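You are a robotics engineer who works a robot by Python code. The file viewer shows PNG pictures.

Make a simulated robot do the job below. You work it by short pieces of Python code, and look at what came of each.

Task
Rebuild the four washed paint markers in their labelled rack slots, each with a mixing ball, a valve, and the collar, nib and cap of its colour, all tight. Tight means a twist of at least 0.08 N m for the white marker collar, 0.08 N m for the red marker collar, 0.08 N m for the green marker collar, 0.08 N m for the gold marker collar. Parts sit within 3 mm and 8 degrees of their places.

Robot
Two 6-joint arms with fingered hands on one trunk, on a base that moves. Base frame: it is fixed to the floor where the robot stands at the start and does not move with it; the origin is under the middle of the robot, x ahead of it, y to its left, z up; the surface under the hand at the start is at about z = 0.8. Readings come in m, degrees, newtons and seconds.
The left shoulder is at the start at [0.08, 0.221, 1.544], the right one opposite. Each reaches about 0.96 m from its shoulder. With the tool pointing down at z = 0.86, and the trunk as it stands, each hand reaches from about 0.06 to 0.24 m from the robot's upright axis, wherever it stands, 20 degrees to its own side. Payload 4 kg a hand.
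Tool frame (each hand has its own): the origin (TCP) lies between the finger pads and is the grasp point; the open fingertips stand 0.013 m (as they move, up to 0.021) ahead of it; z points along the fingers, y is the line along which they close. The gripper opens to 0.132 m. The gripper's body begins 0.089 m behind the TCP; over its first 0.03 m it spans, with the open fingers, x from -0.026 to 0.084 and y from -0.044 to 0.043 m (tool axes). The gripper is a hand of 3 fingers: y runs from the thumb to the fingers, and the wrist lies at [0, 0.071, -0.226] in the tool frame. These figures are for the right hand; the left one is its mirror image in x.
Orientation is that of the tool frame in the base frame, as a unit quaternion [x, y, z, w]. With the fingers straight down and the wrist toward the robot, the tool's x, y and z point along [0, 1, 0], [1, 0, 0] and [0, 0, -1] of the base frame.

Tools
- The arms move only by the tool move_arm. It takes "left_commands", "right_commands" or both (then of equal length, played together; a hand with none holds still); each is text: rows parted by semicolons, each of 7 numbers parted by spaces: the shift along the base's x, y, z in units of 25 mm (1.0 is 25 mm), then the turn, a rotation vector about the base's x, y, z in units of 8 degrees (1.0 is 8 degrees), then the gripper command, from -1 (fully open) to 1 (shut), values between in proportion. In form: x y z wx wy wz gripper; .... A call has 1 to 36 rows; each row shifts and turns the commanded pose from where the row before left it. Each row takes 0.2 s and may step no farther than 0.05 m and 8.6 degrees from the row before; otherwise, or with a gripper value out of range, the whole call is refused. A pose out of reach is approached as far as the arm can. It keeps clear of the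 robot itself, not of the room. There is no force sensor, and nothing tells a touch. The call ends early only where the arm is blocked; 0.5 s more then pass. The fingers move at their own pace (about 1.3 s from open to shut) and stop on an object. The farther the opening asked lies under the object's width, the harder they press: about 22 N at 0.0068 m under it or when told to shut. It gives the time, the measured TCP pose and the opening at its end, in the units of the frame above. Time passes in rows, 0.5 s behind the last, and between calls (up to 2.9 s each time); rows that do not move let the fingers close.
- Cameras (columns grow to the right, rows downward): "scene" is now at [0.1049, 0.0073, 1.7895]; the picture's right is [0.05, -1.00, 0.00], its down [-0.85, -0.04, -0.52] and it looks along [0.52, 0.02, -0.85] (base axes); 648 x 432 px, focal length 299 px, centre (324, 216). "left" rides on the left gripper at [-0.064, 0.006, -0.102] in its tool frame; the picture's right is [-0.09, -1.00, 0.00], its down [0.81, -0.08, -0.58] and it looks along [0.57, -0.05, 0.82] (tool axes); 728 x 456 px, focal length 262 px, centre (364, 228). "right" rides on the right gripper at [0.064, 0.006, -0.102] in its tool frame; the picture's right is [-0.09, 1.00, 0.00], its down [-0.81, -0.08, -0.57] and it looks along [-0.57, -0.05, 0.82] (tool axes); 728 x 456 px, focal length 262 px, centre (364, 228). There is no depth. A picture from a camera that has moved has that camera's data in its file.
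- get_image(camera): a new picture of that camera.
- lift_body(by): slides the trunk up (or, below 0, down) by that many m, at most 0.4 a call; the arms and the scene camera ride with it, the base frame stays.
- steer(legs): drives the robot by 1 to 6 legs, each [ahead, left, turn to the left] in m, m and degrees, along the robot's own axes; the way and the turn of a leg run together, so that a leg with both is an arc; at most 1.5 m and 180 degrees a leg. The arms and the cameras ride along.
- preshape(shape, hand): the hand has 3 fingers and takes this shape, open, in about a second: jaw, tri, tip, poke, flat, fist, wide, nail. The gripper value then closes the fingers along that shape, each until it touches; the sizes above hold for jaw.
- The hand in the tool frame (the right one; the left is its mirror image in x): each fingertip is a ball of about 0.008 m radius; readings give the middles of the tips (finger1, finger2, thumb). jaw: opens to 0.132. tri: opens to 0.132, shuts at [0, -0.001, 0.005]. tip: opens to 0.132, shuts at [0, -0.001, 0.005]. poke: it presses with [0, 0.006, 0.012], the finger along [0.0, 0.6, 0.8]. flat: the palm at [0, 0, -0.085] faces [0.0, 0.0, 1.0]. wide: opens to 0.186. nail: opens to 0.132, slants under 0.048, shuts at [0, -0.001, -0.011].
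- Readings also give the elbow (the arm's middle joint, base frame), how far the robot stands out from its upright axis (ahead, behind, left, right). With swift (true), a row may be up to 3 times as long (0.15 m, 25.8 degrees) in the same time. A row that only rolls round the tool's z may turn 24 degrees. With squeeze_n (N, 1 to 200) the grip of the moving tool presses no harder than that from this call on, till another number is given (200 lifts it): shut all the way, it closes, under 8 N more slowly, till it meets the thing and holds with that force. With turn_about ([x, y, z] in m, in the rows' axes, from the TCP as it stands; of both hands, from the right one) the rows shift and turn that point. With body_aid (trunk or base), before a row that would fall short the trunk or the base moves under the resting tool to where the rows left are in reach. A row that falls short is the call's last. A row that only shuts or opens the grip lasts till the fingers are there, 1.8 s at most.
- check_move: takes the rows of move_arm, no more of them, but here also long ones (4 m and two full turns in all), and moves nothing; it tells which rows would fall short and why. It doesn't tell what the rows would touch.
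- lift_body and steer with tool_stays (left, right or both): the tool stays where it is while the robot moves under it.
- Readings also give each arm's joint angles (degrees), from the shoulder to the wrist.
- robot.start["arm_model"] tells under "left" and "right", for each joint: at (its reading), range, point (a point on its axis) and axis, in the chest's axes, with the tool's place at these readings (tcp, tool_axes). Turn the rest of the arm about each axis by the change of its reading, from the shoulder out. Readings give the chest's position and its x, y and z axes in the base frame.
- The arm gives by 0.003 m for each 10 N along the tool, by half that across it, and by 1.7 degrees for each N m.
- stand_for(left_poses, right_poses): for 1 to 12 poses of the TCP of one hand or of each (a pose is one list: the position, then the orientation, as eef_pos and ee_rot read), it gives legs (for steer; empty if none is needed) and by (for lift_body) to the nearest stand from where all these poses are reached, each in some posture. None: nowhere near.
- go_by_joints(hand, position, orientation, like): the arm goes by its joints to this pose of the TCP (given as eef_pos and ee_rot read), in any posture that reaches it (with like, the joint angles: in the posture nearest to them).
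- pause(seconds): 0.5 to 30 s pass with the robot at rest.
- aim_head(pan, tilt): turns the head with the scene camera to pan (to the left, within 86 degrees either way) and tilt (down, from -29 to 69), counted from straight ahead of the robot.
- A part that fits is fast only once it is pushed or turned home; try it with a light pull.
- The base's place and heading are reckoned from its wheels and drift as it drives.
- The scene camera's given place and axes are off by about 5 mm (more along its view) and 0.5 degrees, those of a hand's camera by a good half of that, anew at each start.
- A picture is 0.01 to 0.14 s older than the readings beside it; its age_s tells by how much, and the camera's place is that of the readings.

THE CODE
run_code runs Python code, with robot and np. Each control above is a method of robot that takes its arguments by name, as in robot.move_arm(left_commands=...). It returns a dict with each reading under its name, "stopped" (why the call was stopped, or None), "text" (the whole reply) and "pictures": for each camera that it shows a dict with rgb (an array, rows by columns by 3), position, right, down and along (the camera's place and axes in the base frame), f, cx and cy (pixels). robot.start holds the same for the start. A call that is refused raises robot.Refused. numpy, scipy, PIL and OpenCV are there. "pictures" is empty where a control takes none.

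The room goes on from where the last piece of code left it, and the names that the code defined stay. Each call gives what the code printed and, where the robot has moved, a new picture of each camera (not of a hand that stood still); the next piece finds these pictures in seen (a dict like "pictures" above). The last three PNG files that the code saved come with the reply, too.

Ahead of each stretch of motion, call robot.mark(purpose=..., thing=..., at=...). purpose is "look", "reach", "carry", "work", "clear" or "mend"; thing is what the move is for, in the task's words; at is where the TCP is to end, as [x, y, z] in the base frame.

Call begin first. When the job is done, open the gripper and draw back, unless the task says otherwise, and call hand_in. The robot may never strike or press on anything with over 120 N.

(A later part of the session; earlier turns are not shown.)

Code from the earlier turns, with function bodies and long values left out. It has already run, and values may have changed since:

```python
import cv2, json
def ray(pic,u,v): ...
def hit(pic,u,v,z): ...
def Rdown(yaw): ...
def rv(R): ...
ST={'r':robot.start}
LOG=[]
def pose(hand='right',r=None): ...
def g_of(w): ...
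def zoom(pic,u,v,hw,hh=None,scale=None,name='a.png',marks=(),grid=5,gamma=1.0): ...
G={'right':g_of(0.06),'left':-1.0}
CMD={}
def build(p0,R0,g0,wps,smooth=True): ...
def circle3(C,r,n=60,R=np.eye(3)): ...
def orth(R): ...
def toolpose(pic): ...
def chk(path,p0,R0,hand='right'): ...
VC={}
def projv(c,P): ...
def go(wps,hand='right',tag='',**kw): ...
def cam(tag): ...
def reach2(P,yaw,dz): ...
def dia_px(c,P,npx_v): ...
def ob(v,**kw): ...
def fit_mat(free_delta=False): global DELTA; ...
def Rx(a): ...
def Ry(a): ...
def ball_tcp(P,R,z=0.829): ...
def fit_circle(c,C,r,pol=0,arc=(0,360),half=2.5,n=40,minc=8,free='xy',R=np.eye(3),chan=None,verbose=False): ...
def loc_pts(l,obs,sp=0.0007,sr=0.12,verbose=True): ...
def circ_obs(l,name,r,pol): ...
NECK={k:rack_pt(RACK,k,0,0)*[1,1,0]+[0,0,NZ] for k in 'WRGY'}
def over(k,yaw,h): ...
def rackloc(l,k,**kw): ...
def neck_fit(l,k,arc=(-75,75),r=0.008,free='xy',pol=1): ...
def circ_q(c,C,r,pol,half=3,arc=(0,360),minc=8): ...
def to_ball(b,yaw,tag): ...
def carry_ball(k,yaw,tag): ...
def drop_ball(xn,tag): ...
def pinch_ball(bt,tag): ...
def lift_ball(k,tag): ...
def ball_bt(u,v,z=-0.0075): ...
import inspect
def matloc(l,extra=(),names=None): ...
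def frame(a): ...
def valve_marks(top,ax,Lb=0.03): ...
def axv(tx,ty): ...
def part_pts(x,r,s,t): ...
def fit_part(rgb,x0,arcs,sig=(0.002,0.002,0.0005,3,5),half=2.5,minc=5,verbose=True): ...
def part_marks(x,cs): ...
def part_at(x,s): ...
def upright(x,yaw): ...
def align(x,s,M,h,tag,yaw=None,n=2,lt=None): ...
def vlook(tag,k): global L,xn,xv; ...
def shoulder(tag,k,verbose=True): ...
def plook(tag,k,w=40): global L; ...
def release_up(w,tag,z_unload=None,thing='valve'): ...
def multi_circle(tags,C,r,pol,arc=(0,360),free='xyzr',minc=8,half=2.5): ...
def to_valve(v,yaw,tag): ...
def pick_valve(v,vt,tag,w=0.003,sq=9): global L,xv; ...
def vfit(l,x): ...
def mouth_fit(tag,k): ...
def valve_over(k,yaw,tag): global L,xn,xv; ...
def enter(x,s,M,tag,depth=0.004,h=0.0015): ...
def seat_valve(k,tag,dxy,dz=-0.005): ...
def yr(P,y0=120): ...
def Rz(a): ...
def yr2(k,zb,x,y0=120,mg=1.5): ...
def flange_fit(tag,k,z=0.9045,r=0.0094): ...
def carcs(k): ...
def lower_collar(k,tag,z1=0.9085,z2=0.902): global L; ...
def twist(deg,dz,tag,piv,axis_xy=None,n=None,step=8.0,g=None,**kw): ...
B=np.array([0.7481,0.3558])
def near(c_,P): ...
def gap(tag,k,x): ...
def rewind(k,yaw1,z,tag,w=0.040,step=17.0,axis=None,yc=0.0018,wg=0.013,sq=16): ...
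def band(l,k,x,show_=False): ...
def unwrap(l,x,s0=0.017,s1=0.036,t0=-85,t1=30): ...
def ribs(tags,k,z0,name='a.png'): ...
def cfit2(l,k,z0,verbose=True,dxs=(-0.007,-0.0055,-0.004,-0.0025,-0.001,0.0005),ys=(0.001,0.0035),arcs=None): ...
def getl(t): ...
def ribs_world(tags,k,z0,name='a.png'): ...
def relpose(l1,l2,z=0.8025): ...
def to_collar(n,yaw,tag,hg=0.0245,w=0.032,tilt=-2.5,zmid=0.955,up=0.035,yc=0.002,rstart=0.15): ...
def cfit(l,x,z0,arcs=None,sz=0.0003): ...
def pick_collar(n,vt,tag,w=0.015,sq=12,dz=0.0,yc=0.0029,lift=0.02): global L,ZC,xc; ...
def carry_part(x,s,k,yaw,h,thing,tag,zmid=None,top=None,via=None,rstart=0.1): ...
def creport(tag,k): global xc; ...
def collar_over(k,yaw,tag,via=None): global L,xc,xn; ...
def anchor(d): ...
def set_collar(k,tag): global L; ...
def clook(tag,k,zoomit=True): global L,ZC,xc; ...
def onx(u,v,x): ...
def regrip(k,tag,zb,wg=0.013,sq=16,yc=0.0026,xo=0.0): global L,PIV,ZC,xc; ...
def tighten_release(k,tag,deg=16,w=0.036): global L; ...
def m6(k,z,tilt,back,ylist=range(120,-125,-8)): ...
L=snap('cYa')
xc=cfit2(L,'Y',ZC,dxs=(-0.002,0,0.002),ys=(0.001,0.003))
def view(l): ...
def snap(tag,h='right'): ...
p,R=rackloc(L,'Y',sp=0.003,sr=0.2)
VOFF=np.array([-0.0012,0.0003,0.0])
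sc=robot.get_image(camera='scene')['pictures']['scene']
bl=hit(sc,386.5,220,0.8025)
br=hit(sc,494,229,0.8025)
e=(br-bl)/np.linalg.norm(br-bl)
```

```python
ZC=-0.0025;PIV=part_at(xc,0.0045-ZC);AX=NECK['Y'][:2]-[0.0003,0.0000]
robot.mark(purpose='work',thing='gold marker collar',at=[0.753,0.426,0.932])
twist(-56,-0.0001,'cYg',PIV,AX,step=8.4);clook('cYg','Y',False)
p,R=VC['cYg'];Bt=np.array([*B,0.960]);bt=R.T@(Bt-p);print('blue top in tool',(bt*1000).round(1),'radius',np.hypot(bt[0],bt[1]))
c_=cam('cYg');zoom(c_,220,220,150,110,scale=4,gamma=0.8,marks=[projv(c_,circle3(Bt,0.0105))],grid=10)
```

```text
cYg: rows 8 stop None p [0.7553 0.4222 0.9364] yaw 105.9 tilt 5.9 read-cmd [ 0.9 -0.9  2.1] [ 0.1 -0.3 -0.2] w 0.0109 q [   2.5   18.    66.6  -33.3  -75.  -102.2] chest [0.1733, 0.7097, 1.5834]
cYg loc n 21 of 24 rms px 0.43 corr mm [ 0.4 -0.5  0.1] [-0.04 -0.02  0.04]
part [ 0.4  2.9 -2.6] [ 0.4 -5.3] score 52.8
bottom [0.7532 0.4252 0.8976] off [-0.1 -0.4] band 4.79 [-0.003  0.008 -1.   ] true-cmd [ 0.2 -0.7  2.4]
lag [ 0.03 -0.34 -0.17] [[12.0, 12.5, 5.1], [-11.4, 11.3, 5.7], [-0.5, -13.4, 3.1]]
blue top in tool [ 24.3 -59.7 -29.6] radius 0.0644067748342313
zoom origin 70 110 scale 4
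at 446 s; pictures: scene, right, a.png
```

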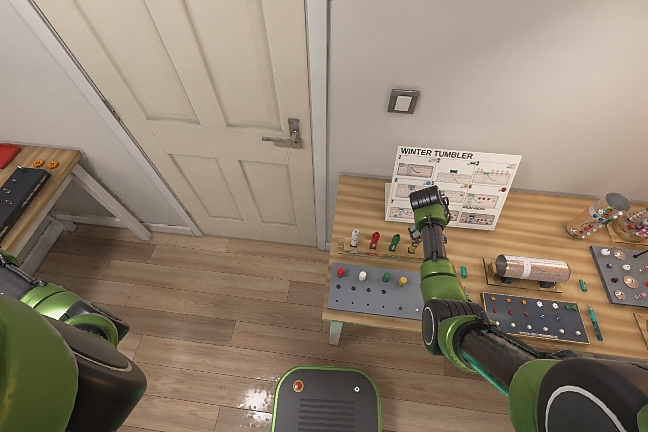

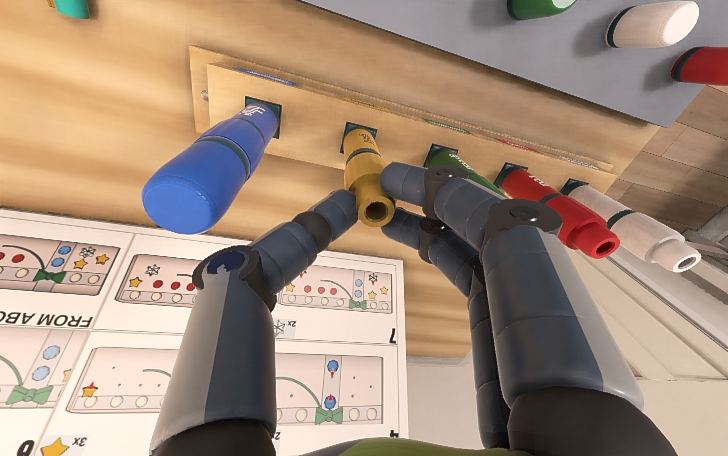

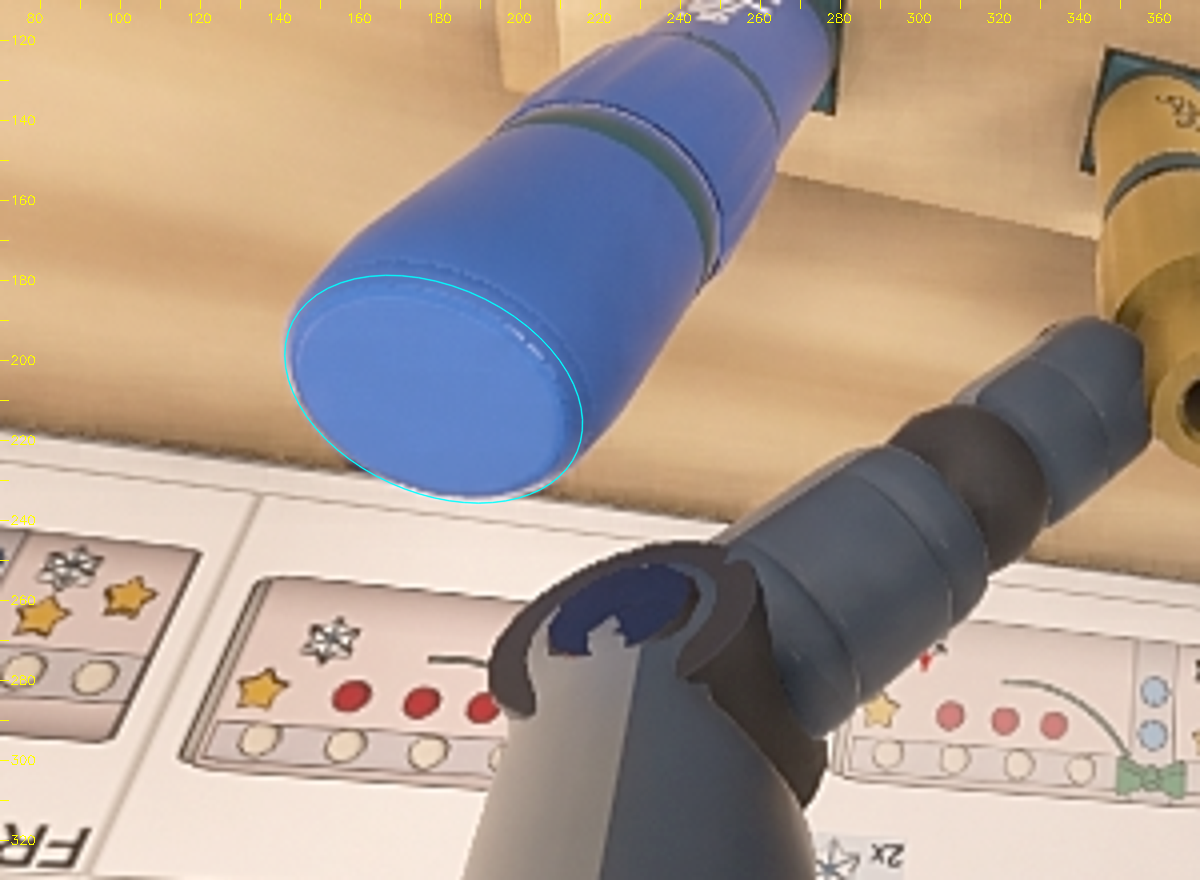

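```python
twist(-284,-0.0006,'cYh',PIV,AX,step=8.4);clook('cYh','Y')
```

```text
cYh: rows 35 stop None p [0.7569 0.425  0.9361] yaw -177.9 tilt 6.0 read-cmd [ 1.1 -1.2  2.4] [0.3 0.2 0.1] w 0.0102 q [  8.2  13.2  73.2   7.5 -52.9 167.1] chest [0.1735, 0.7094, 1.5834]
cYh loc n 11 of 24 rms px 0.73 corr mm [-0.2 -0.3 -0. ] [-0.02  0.01 -0.03]
part [ 0.7  2.8 -2.5] [-0.2 -5.7] score 55.9
zoom origin 322 137 scale 8
bottom [0.7535 0.4249 0.8962] off [ 0.1 -0.6] band 4.2 [-0.004  0.009 -1.   ] true-cmd [ 0.3 -0.9  1.7]
lag [ 0.33  0.09 -0.01] [[12.0, 12.5, 5.1], [-11.4, 11.3, 5.7], [0.1, -12.8, 4.1]]
at 453 s; pictures: scene, right, a.png
```

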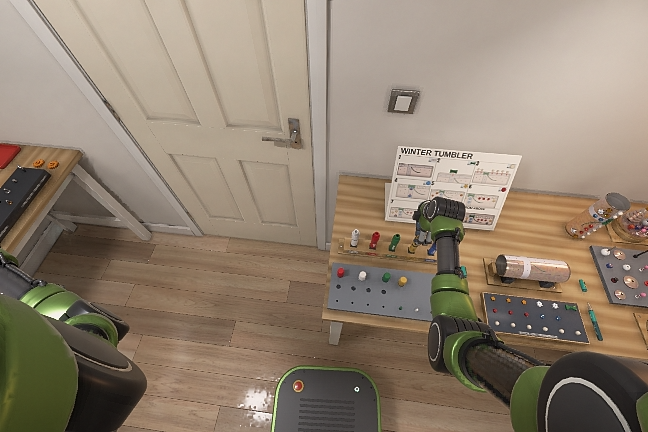

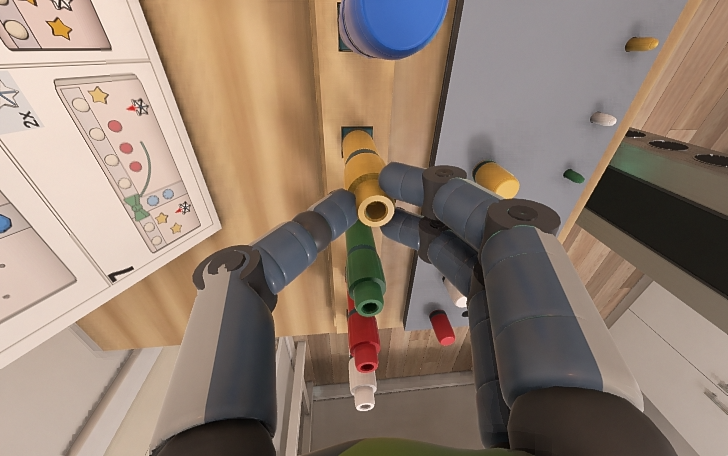

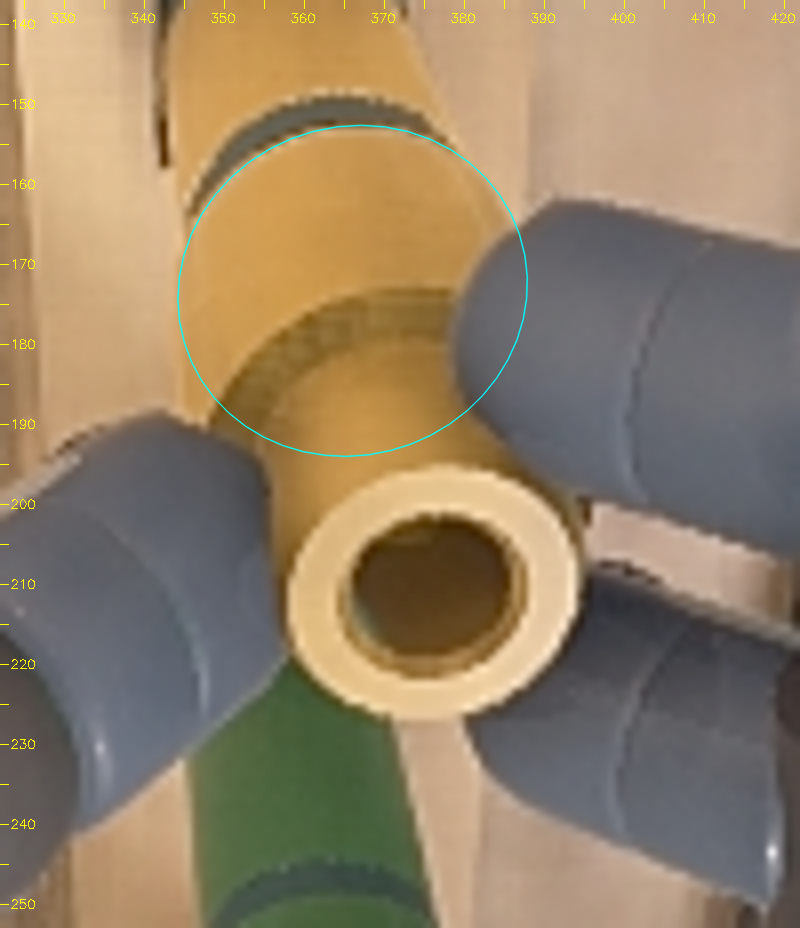

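```python
exec(inspect.getsource(rewind).replace("wg=0.013,sq=16","wend=0.031").replace("g_of(0.031)","g_of(wend)"))
rewind('Y',163,0.9348,'cYi',axis=AX+[0.0,0.0006],w=0.030,yc=0.0024,wend=0.023,step=15.5)
regrip('Y','cYj',0.8962,xo=0.0,wg=0.004,sq=15,yc=0.0024)
twist(-170,-0.0013,'cYk',PIV,AX,step=8.4)
twist(-171,-0.0008,'cYl',PIV,AX,step=8.4);clook('cYl','Y')
```

```text
cYi: rows 26 stop None p [0.7559 0.4243 0.9354] yaw 163.0 tilt 0.4 read-cmd [ 0.5 -1.1  0.6] [ 0.  -0.4  0. ] w 0.0241 q [   5.7    9.    77.8   -9.7  -47.3 -164.7] chest [0.1751, 0.7096, 1.5832]
cYjo loc n 19 of 24 rms px 0.29 corr mm [-0.7 -0.3  0.3] [-0.02  0.03 -0.02]
part [-1.1  1.2 -1.8] [0.4 0.3] score 51.9
free [0.7538 0.426  0.8962] band 4.22
adj [1.4 0.7 0. ]
cYj: rows 2 stop None p [0.7561 0.4246 0.9354] yaw 163.0 tilt 0.1 read-cmd [-0.7 -1.6  0.6] [ 0.1 -0.1  0. ] w 0.0107 q [   5.7    9.3   77.3   -9.7  -47.4 -164.6] chest [0.1748, 0.7095, 1.5832]
cYj loc n 17 of 24 rms px 0.41 corr mm [ 0.4 -0.2 -0. ] [-0.01 -0.02 -0.01]
part [-1.3  2.3 -1.8] [0.9 0. ] score 54.7
bottom [0.7542 0.4264 0.8955] off [0.9 0.9] band 4.35 [-0.003 -0.013 -1.   ] true-cmd [-0.7 -1.1  0.9]
lag [ 0.08 -0.14 -0.02] [[11.6, 13.5, 5.7], [-12.0, 14.9, 5.4], [0.2, -13.4, 4.1]]
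cYk: rows 22 stop None p [0.7538 0.4251 0.9349] yaw -7.4 tilt 0.3 read-cmd [ 2.8 -1.9  1.4] [-0.3  0.  -0.4] w 0.0111 q [   7.1   39.7   29.3    0.1 -108.8    0.5] chest [0.1756, 0.7097, 1.5832]
cYl: rows 22 stop None p [0.7547 0.4233 0.9345] yaw -177.9 tilt 0.3 read-cmd [-0.7 -1.1  1.8] [0.1 0.2 0.1] w 0.011 q [  8.9   9.5  76.8   9.7 -47.3 165. ] chest [0.1736, 0.7099, 1.5825]
cYl loc n 11 of 24 rms px 0.56 corr mm [ 0.4 -0.5 -0.1] [-0.03 -0.02 -0.  ]
part [-1.8  2.8 -1.9] [ 0.1 -0.7] score 55.0
zoom origin 322 137 scale 8
bottom [0.7526 0.4256 0.8942] off [-0.8  0. ] band 3.69 [ 0.01   0.001 -1.   ] true-cmd [-0.4 -0.6  1.6]
lag [0.13 0.11 0.04] [[11.6, 13.5, 5.7], [-12.8, 14.8, 5.7], [0.0, -11.8, 3.1]]
at 471 s; pictures: scene, right, a.png
```

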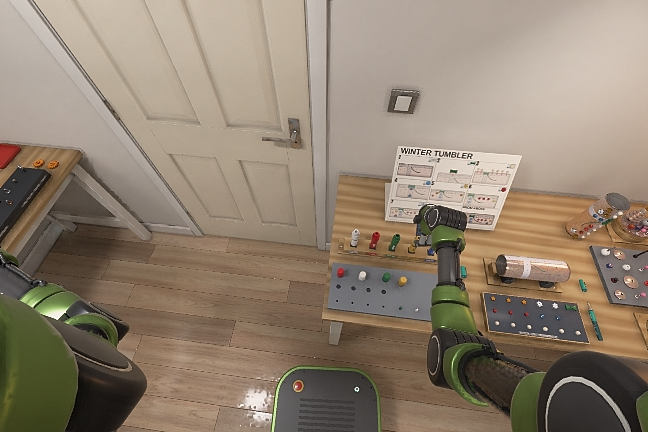

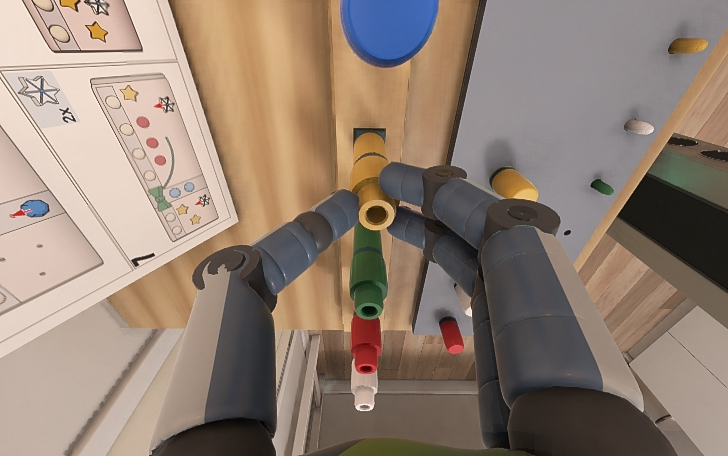

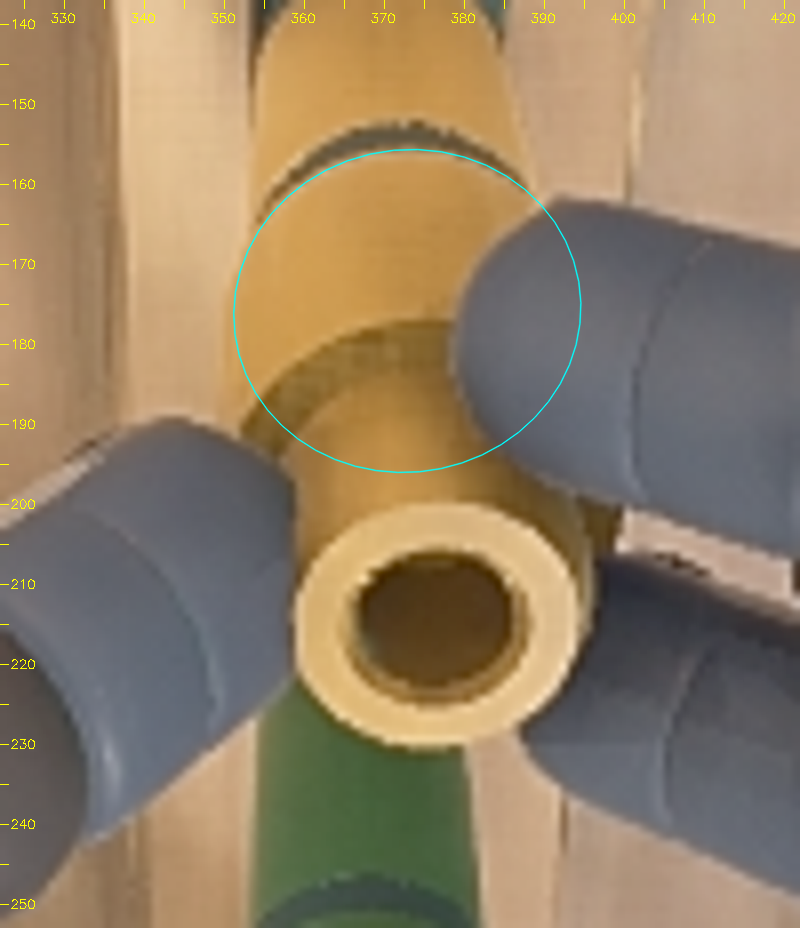

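```python
rewind('Y',163,0.9328,'cYm',axis=AX+[0.0006,0.0012],w=0.030,yc=0.0024,wend=0.023,step=15.5)
regrip('Y','cYn',0.8943,xo=0.0003,wg=0.004,sq=15,yc=0.0024)
AX2=AX+[0,0.0006]
twist(-230,-0.0016,'cYo',PIV,AX2,step=8.4);clook('cYo','Y',False)
if xc[0]>-0.003:
    twist(-111,-0.0005,'cYp',PIV,AX2,step=8.4);clook('cYp','Y')
```

```text
cYm: rows 26 stop None p [0.7559 0.4244 0.9351] yaw 163.0 tilt 0.3 read-cmd [-0.1 -1.6  2.3] [ 0.2 -0.1  0. ] w 0.0237 q [   5.7    9.4   77.1   -9.5  -47.3 -164.7] chest [0.1745, 0.7093, 1.5838]
cYno loc n 17 of 24 rms px 0.28 corr mm [-0.  -0.3 -0.1] [-0.02  0.    0.  ]
part [-0.5  2.4 -1.3] [0.3 0. ] score 54.0
free [0.7538 0.426  0.8943] band 3.64
adj [0.2 0.7 0. ]
cYn: rows 2 stop None p [0.7562 0.4241 0.9359] yaw 163.0 tilt 0.4 read-cmd [-0.  -2.7  3.1] [0.2 0.3 0. ] w 0.0097 q [   5.7    9.5   77.1   -9.4  -47.7 -164.7] chest [0.1741, 0.7093, 1.5838]
cYn loc n 18 of 24 rms px 0.96 corr mm [-0.5  0.3  0. ] [ 0.02  0.03 -0.12]
part [ 0.5  2.4 -1. ] [ 0.2 -0.7] score 54.0
bottom [0.7528 0.4259 0.8948] off [-0.6  0.4] band 3.49 [ 0.008 -0.002 -1.   ] true-cmd [-1.3 -1.   3. ]
lag [ 0.32  0.17 -0.08] [[12.0, 13.8, 4.8], [-12.4, 12.9, 6.4], [-0.7, -13.5, 3.8]]
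cYo: rows 29 stop None p [0.7515 0.4253 0.9334] yaw -66.7 tilt 0.8 read-cmd [-0.2 -2.8  2.2] [-0.7  0.4  0.3] w 0.0091 q [  13.3   29.6   47.    31.1 -101.3   53.1] chest [0.1746, 0.709, 1.5838]
cYo loc n 13 of 24 rms px 1.16 corr mm [-0.7 -0.3  0.6] [-0.06  0.04 -0.06]
part [ 0.1  2.9 -1. ] [ 1.6 -1.2] score 54.8
bottom [0.7511 0.4237 0.893 ] off [-2.2 -1.9] band 3.37 [ 0.008  0.018 -1.   ] true-cmd [-2.1 -2.6  2.7]
lag [-0.71  0.54  0.23] [[12.0, 13.8, 4.8], [-12.4, 12.9, 6.4], [-0.1, -12.2, 3.5]]
cYp: rows 15 stop None p [0.7554 0.424  0.9333] yaw -178.1 tilt 0.5 read-cmd [ 0.  -2.8  2.6] [ 0.2  0.4 -0.1] w 0.009 q [  8.7   9.7  76.4   9.4 -47.4 165.6] chest [0.1732, 0.7099, 1.5837]
cYp loc n 12 of 24 rms px 0.44 corr mm [ 0.1 -0.7 -0.1] [-0.03 -0.01 -0.01]
part [ 0.5  3.  -1. ] [-0.5 -1.7] score 53.3
zoom origin 322 137 scale 8
bottom [0.7527 0.4256 0.892 ] off [-0.6  0. ] band 3.11 [ 0.022  0.014 -1.   ] true-cmd [-0.6 -1.2  2.2]
lag [ 0.21  0.46 -0.14] [[12.0, 13.8, 4.8], [-12.4, 12.9, 6.4], [-0.1, -12.2, 3.5]]
at 488 s; pictures: scene, a.png
```

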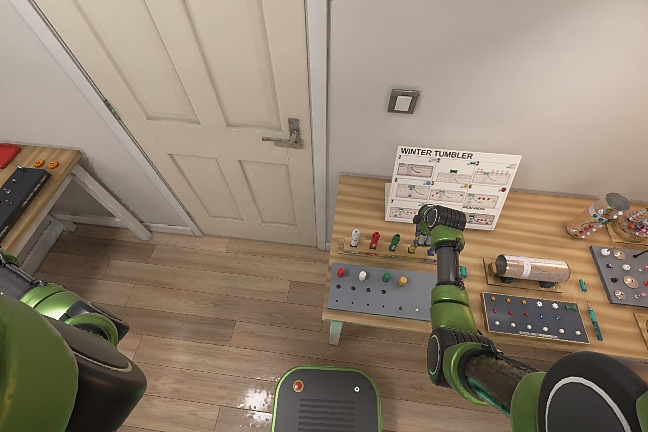

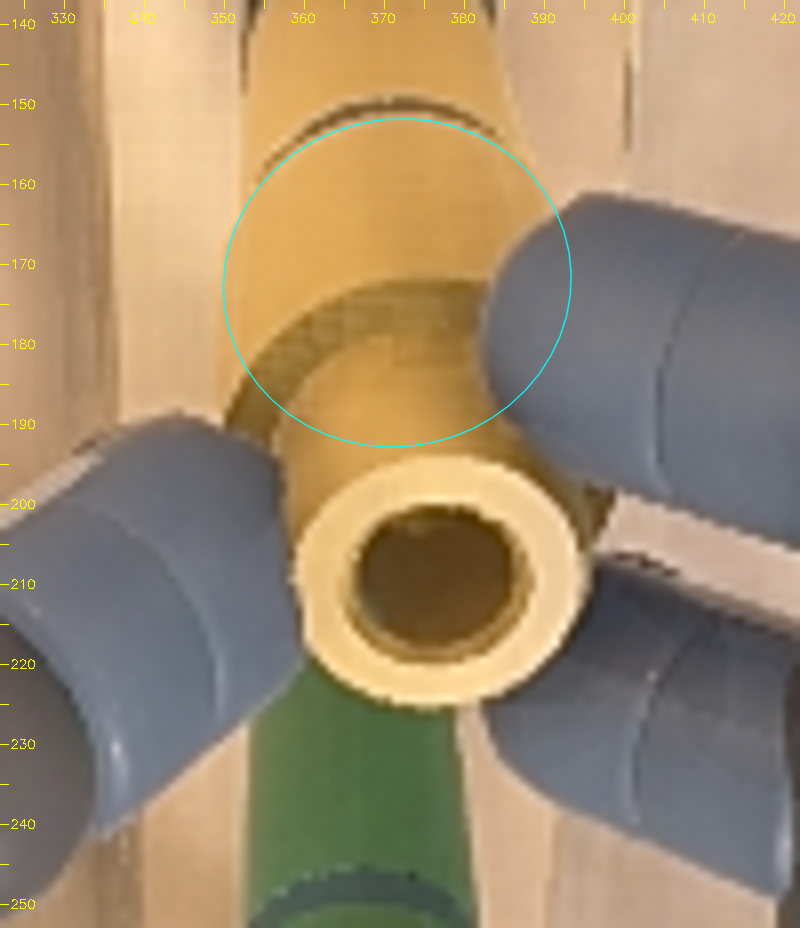

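```python
AX3=NECK['Y'][:2]+[0.0003,0.0012]
rewind('Y',163,0.9305,'cYq',axis=AX3,w=0.030,yc=0.0024,wend=0.023,step=15.5)
regrip('Y','cYr',0.8921,xo=0.0005,wg=0.003,sq=22,yc=0.0024)
twist(-86,-0.001,'cYs',PIV,AX3,step=8.0);clook('cYs','Y')
```

```text
cYq: rows 26 stop None p [0.7561 0.425  0.9321] yaw 162.8 tilt 0.3 read-cmd [ 0.1 -1.   1.6] [-0.   0.3 -0.2] w 0.0231 q [   5.5    9.5   76.5  -10.1  -47.  -164.2] chest [0.1749, 0.71, 1.5841]
cYro loc n 17 of 24 rms px 0.3 corr mm [-0.  -0.5 -0.1] [-0.02  0.   -0.01]
part [-0.4  1.6 -2.6] [-0.2  0.1] score 51.3
free [0.7538 0.4262 0.8923] band 3.19
adj [1.1 0.6 0. ]
cYr: rows 2 stop None p [0.7573 0.4249 0.9312] yaw 162.8 tilt 0.3 read-cmd [ 0.3 -1.8  0.7] [-0.   0.3 -0.2] w 0.0109 q [   5.5    9.7   76.1  -10.2  -46.9 -164. ] chest [0.1734, 0.7097, 1.5832]
cYr loc n 17 of 24 rms px 0.46 corr mm [-0.6 -0.2 -0.1] [-0.01  0.03 -0.05]
part [-0.5  1.3 -2.7] [ 0.2 -0.2] score 50.6
bottom [0.7547 0.4261 0.892 ] off [1.3 0.6] band 3.18 [-0.    -0.003 -1.   ] true-cmd [-1.3 -1.3  0.9]
lag [ 0.01  0.17 -0.22] [[12.0, 14.8, 4.6], [-12.6, 12.9, 6.6], [0.5, -14.9, 3.2]]
cYs: rows 12 stop None p [0.7533 0.4261 0.9314] yaw 77.3 tilt 0.4 read-cmd [0.4 0.5 1.9] [ 0.3 -0.2  0.3] w 0.0094 q [ -0.5  23.7  56.2 -38.4 -90.5 -73.3] chest [0.1738, 0.7101, 1.5832]
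cYs loc n 20 of 24 rms px 0.66 corr mm [-0.1 -0.   0.4] [-0.03  0.01 -0.01]
part [-3.9  1.7 -2.6] [ 1.1 -0.9] score 50.7
zoom origin 322 137 scale 8
bottom [0.7556 0.4264 0.8921] off [2.2 0.8] band 3.25 [-0.02  -0.007 -1.   ] true-cmd [-0.7  0.3  2. ]
lag [ 0.19 -0.12  0.22] [[12.5, 10.4, 4.5], [-11.5, 13.6, 6.1], [0.2, -12.7, 3.2]]
at 499 s; pictures: scene, right, a.png
```

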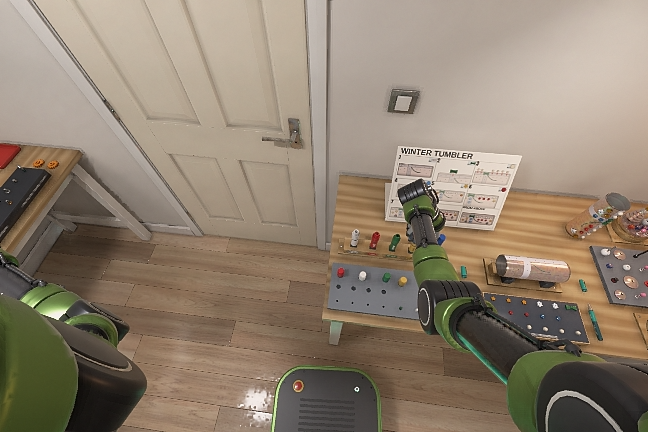

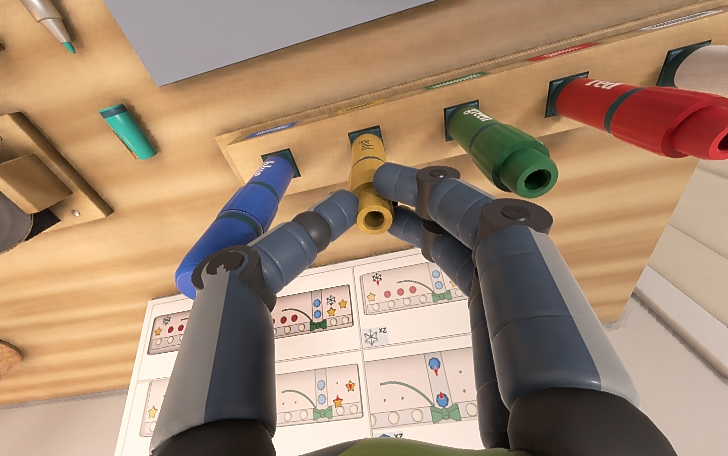

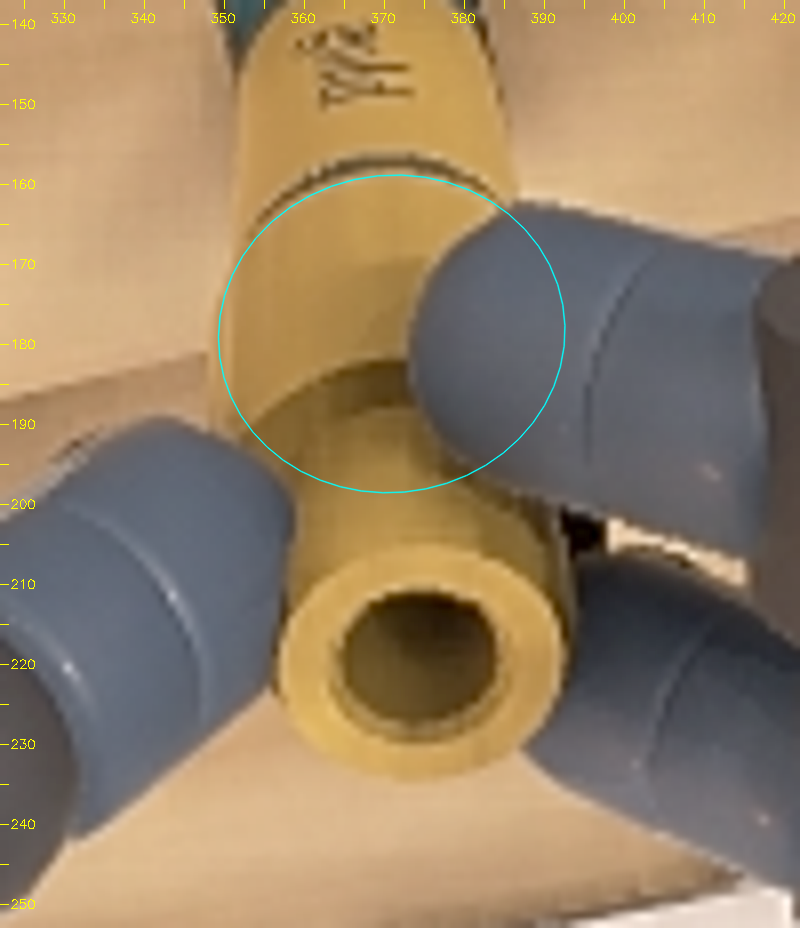

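```python
import inspect
robot.mark(purpose='work',thing='gold marker collar',at=CMD['right'][0].round(3).tolist())
tighten_release('Y','cYt',deg=15,w=0.024)
```

```text
cYt: rows 3 stop None p [0.751  0.4251 0.931 ] yaw 62.5 tilt 0.3 read-cmd [-1.8 -1.2  1.5] [ 0.3 -0.1  0.5] w 0.008 q [  0.2  27.1  50.7 -34.8 -97.1 -61. ] chest [0.1743, 0.7089, 1.5849]
cYt loc n 18 of 24 rms px 0.77 corr mm [1.7 0.  0.1] [-0.   -0.04  0.01]
part [-6.7  2.6 -1.9] [ 2.8 -0.5] score 36.1
zoom origin 322 137 scale 8
bottom [0.7571 0.4251 0.8917] off [ 3.7 -0.5] band 3.3 [-0.044  0.02  -0.999] true-cmd [-1.1 -1.2  2.2]
lag [ 0.3  -0.16  0.45] [[12.3, -2.5, -0.3], [-12.6, 16.3, 5.7], [-0.3, -10.4, 3.4]]
cYtr: rows 1 stop None p [0.7514 0.4243 0.9309] yaw 62.1 tilt 0.0 read-cmd [-1.4 -2.   1.4] [0.  0.  0.1] w 0.0228 q [  0.1  27.   50.7 -34.9 -97.3 -60.7] chest [0.1762, 0.7099, 1.5846]
cYtr loc n 18 of 24 rms px 0.54 corr mm [ 0.8 -0.1  0.3] [-0.02 -0.03 -0.  ]
lag after [-0.12 -0.08  0.15]
n 143 med px 0.17010931739797286 shift mm [-0.27 -0.71 -1.43] turn deg [-0.214  0.175 -0.263]
twist ~ 0.15 N m
part [-2.1  1.4 -2.8] [ 0.1 -0. ] score 51.7
bottom off [  0.3  -0.8 -12.5] top off [ 0.3 -0.7 29.5]
at 502 s; pictures: scene, right, a.png
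```

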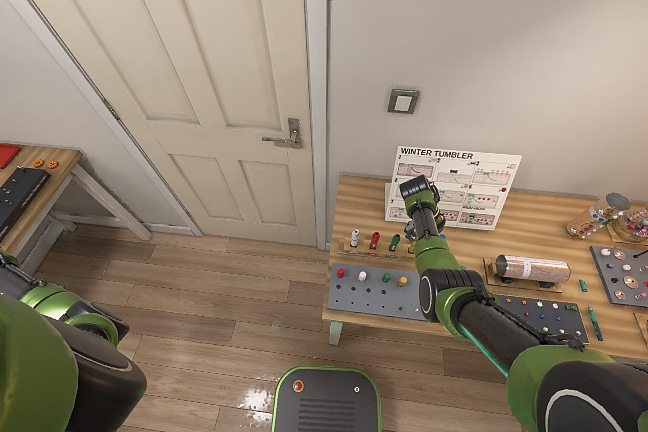

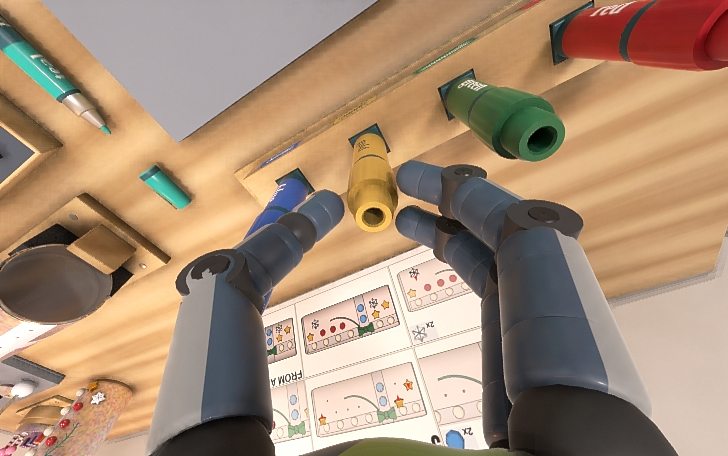

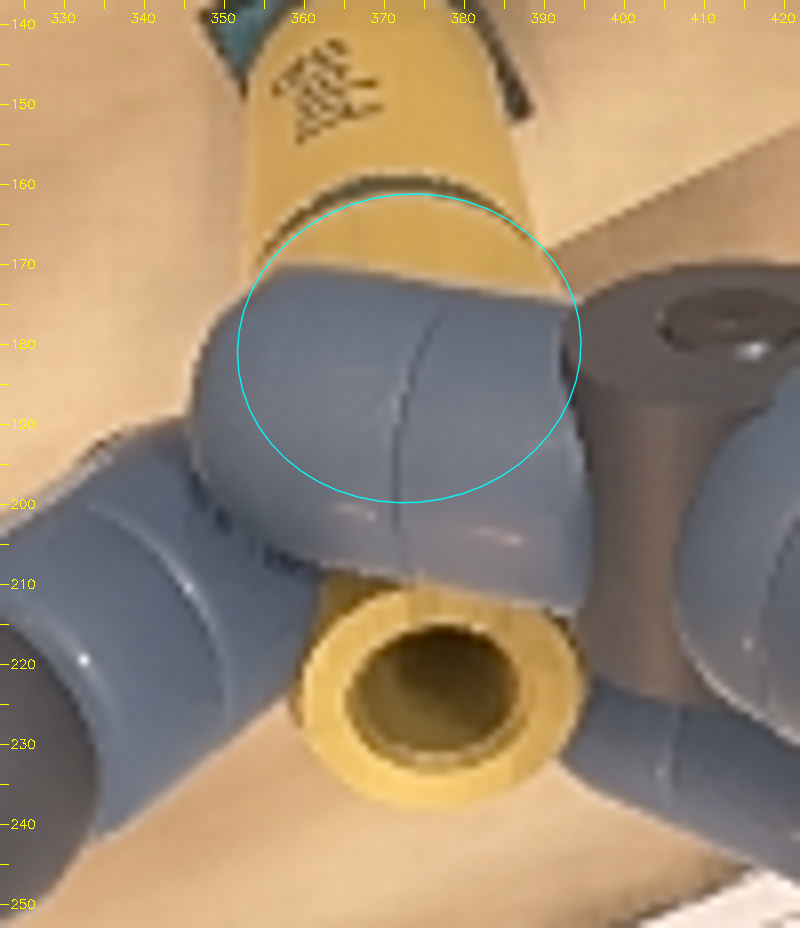

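```python
for a,b in [('cYt','cYtr')]:
    e=relpose(getl(a),getl(b));print(e)
print([l['tag'] for l in LOG[-60:]])
```

```text
n 143 med px 0.17010931739797286 shift mm [-0.27 -0.71 -1.43] turn deg [-0.214  0.175 -0.263]
[-0.00026942 -0.00070729 -0.00142797 -0.00374331  0.00305078 -0.00459567]
['cWc', 'cWd', 'cWe', 'cWf', 'cWf2', 'cWg', 'cWh', 'cWjo', 'cWj', 'cWl', 'cWno', 'cWn', 'cWo', 'cWp', 'cWro', 'cWr', 'cWs', 'cWt', 'cWtr', 'cGa', 'cGc', 'cGd', 'cGe', 'cGf', 'cGf2', 'cGg', 'cGh', 'cGjo', 'cGj', 'cGl', 'cGno', 'cGn', 'cGo', 'cGp', 'cGro', 'cGr', 'cGs', 'cGt', 'cGtr', 'cY1', 'cYa', 'cYc', 'cYd', 'cYe', 'cYf', 'cYf2', 'cYg', 'cYh', 'cYjo', 'cYj', 'cYl', 'cYno', 'cYn', 'cYo', 'cYp', 'cYro', 'cYr', 'cYs', 'cYt', 'cYtr']
at 502 s; pictures: none, as the robot has not moved
```

```python
print(PIV,ZC,xc)
print([ (j['range'],j['at']) for j in robot.start['arm_model']['right']['joints']] if 'joints' in robot.start['arm_model']['right'] else robot.start['arm_model']['right'].keys())
p0,R0=CMD['right']
path=build(p0,R0,G['right'],[dict(p=p0,R=Rdown(46),n=3),dict(p=p0-[0,0,0.02],n=2),dict(R=Rdown(34),n=2),dict(p=p0+[0,0,0.03],n=3)])
print(chk(path,p0,R0))
```

```text
[-0.00046303  0.00130912  0.00449992] -0.0026583374408621244 [-0.00669823  0.00255629 -0.00194089  2.75633443 -0.47018806]
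dict_keys(['at', 'range', 'point', 'axis', 'slides', 'tcp', 'tool_axes'])
True
at 502 s; pictures: scene
```

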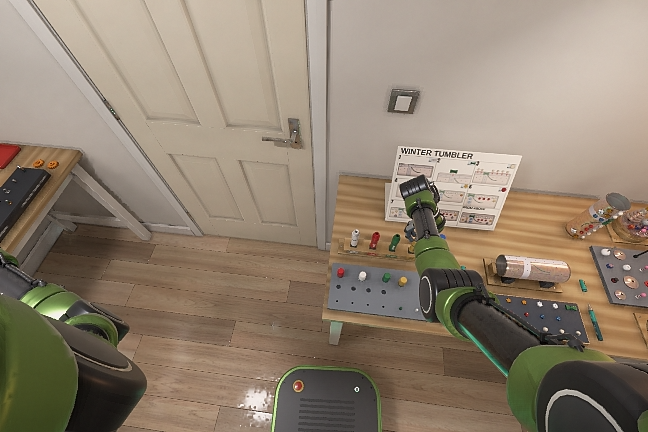

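```python
pv,Rv=VC['cYtr'];pc,Rc=CMD['right']
ax=NECK['Y'][:2]+[0.0003,-0.0007];R1=Rdown(46)
T=np.r_[ax,0.9145]-R1@np.array([0,0.0025,0]);d=T-pv;print(pv,T,d*1000)
robot.mark(purpose='reach',thing='gold marker collar',at=T.round(3).tolist())
go([dict(p=pc+[d[0],d[1],0],R=Rdown(50),g=g_of(0.030),n=2),dict(p=pc+d*[1,1,0.3],R=R1,g=g_of(0.036),n=1),dict(p=pc+d,n=2)],tag='cYu')
L=snap('cYu');p,R=rackloc(L,'Y');print(p.round(4),((p-CMD['right'][0])*1000).round(1),(R.T@(np.r_[ax,0.934]-p)*1000).round(1),(L['tips']*1000).round(1).tolist())
```

```text
[0.75116551 0.424647   0.93120632] [0.75194807 0.42304348 0.9145    ] [  0.78255958  -1.60351443 -16.70632429]
cYu: rows 5 stop None p [0.7528 0.4228 0.9136] yaw 46.3 tilt 0.3 read-cmd [-0.8 -1.9  0.8] [-0.3 -0.   0.3] w 0.0346 q [  1.4  33.8  36.2 -28.9 -98.2 -44.5] chest [0.1761, 0.7099, 1.5846]
cYu loc n 15 of 24 rms px 0.77 corr mm [ 1.  -0.2 -0.1] [ 0.01 -0.03  0.02]
[0.7529 0.4229 0.9135] [-0.7 -1.8  0.7] [  0.7   1.8 -20.5] [[12.4, 25.4, 4.7], [-12.1, 25.7, 4.6], [0.2, -26.1, 4.6]]
at 504 s; pictures: scene, right
```

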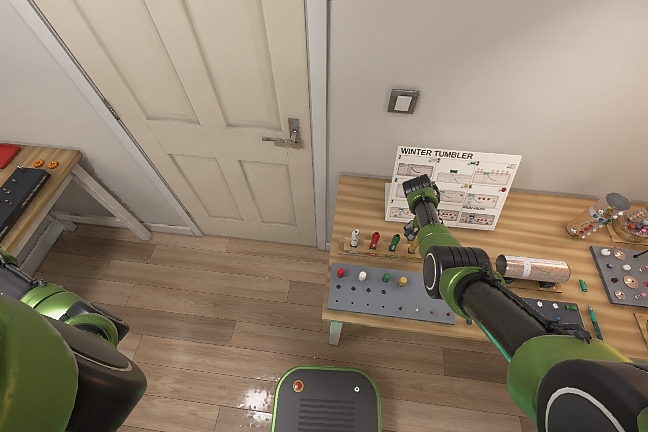

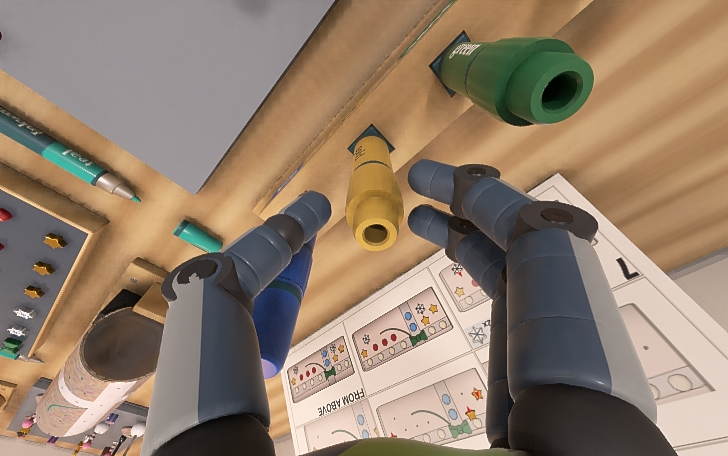

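```python
robot.mark(purpose='work',thing='gold marker collar',at=CMD['right'][0].round(3).tolist())
go([dict(g=g_of(0.013),n=1,gnow=True),dict(n=1)],tag='cYv',squeeze_n=18);L=snap('cYv');p,R=rackloc(L,'Y');print((L['tips']*1000).round(1).tolist(),np.degrees(rv(R@CMD['right'][1].T)).round(2))
twist(-10,0,'cYw',np.array([0,0.0022,0.0045]),n=3);L=snap('cYw');p,R=rackloc(L,'Y');print((L['tips']*1000).round(1).tolist(),'lag',np.degrees(rv(R@CMD['right'][1].T)).round(2),((p-CMD['right'][0])*1000).round(1))
zoom(L['pic'],372,190,60,70,scale=6,gamma=0.8)
```

```text
cYv: rows 2 stop None p [0.7523 0.4227 0.9138] yaw 46.3 tilt 0.3 read-cmd [-1.3 -2.   1. ] [-0.3 -0.   0.3] w 0.0197 q [  1.4  33.7  36.3 -28.8 -98.2 -44.5] chest [0.1763, 0.7099, 1.5846]
cYv loc n 17 of 24 rms px 0.71 corr mm [ 1.1  0.3 -0.2] [ 0.03 -0.03 -0.01]
[[12.0, 16.9, 4.6], [-12.1, 17.1, 5.5], [-0.5, -15.2, 3.3]] [-0.28 -0.    0.36]
cYw: rows 3 stop None p [0.7518 0.4236 0.9146] yaw 36.3 tilt 0.3 read-cmd [-1.6 -1.4  1.8] [-0.2  0.2  0.3] w 0.0197 q [  2.3  36.9  30.5 -24.1 -99.8 -35.6] chest [0.1761, 0.7098, 1.5846]
cYw loc n 15 of 24 rms px 1.06 corr mm [ 1.3 -1.4  0.5] [-0.05 -0.03  0.01]
[[12.0, 16.9, 4.6], [-12.1, 17.1, 5.5], [-0.5, -15.2, 3.3]] lag [-0.37  0.15  0.24] [-1.2 -3.3  2.6]
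zoom origin 312 120 scale 6
at 507 s; pictures: scene, right, a.png
```

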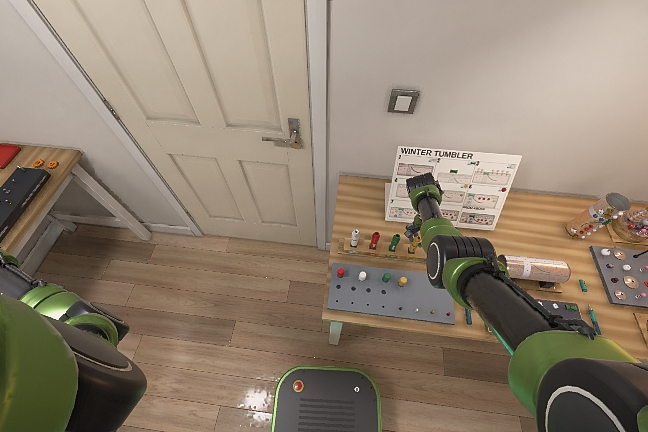

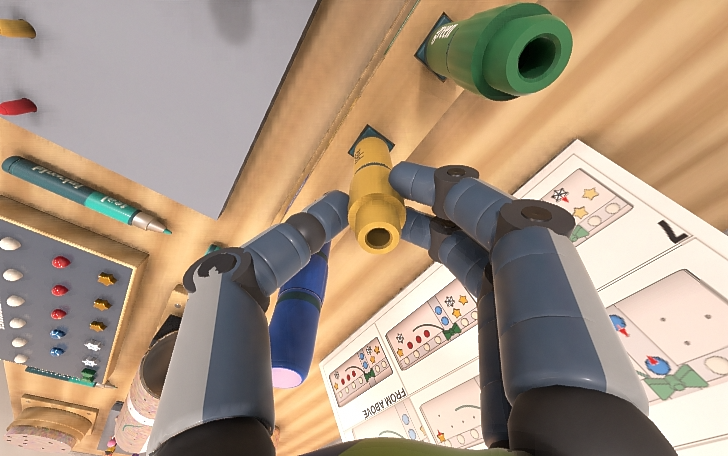

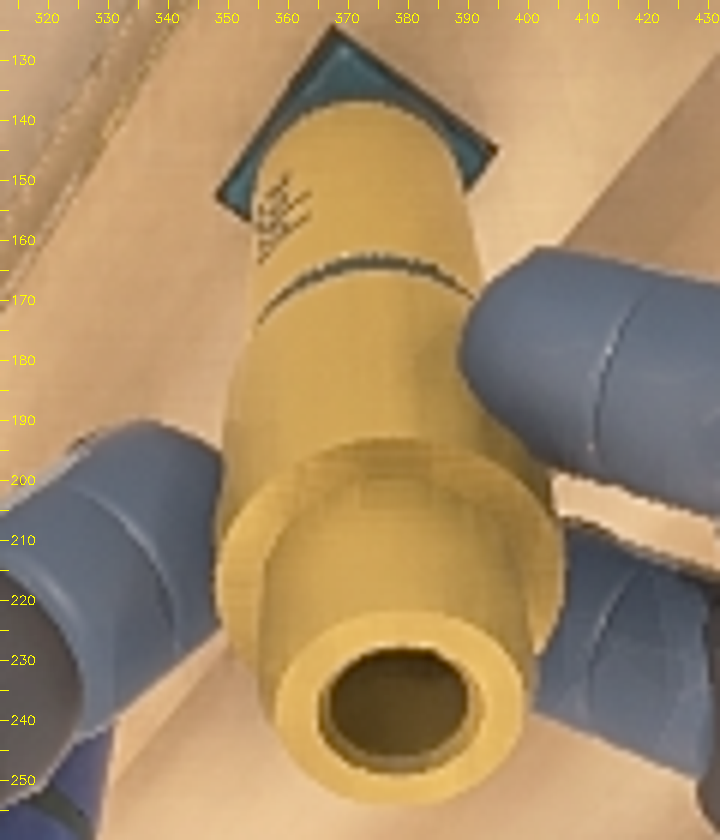

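```python
from PIL import Image
def unwrap(tag,k,r,z0,z1,a0,a1,s=8):
    l=getl(tag);c=cam(tag);N=NECK[k]
    A=np.radians(np.arange(a0,a1,0.25));Z=np.arange(z1,z0,-0.00005*2)
    AA,ZZ=np.meshgrid(A,Z);X=np.stack([N[0]+r*np.cos(AA),N[1]+r*np.sin(AA),ZZ],-1).reshape(-1,3)
    U=projv(c,X).reshape(*AA.shape,2).astype(np.float32)-0.5
    return cv2.remap(l['pic']['rgb'],U[...,0],U[...,1],cv2.INTER_CUBIC)
def topview(tag,C,z,h=0.02,s=0.0001):
    l=getl(tag);c=cam(tag);g=np.arange(h,-h,-s);XX,YY=np.meshgrid(g,g,indexing='ij')
    X=np.stack([C[0]+XX,C[1]+YY,np.full_like(XX,z)],-1).reshape(-1,3);U=projv(c,X).reshape(*XX.shape,2).astype(np.float32)-0.5
    return cv2.remap(l['pic']['rgb'],U[...,0],U[...,1],cv2.INTER_CUBIC)
tags=['cYs','cYt','cYtr','cYu','cYv','cYw']
im=np.concatenate([np.concatenate([topview(t,NECK['Y'],0.8347) for t in tags[i:i+3]],1) for i in (0,3)],0)
Image.fromarray(im).save('a.png')
im=np.concatenate([np.concatenate([unwrap(t,'Y',0.0115,0.845,0.895,110,230) for t in tags[i:i+3]],1) for i in (0,3)],0)
Image.fromarray(im).save('b.png')
```

```text
at 507 s; pictures: a.png, b.png
```

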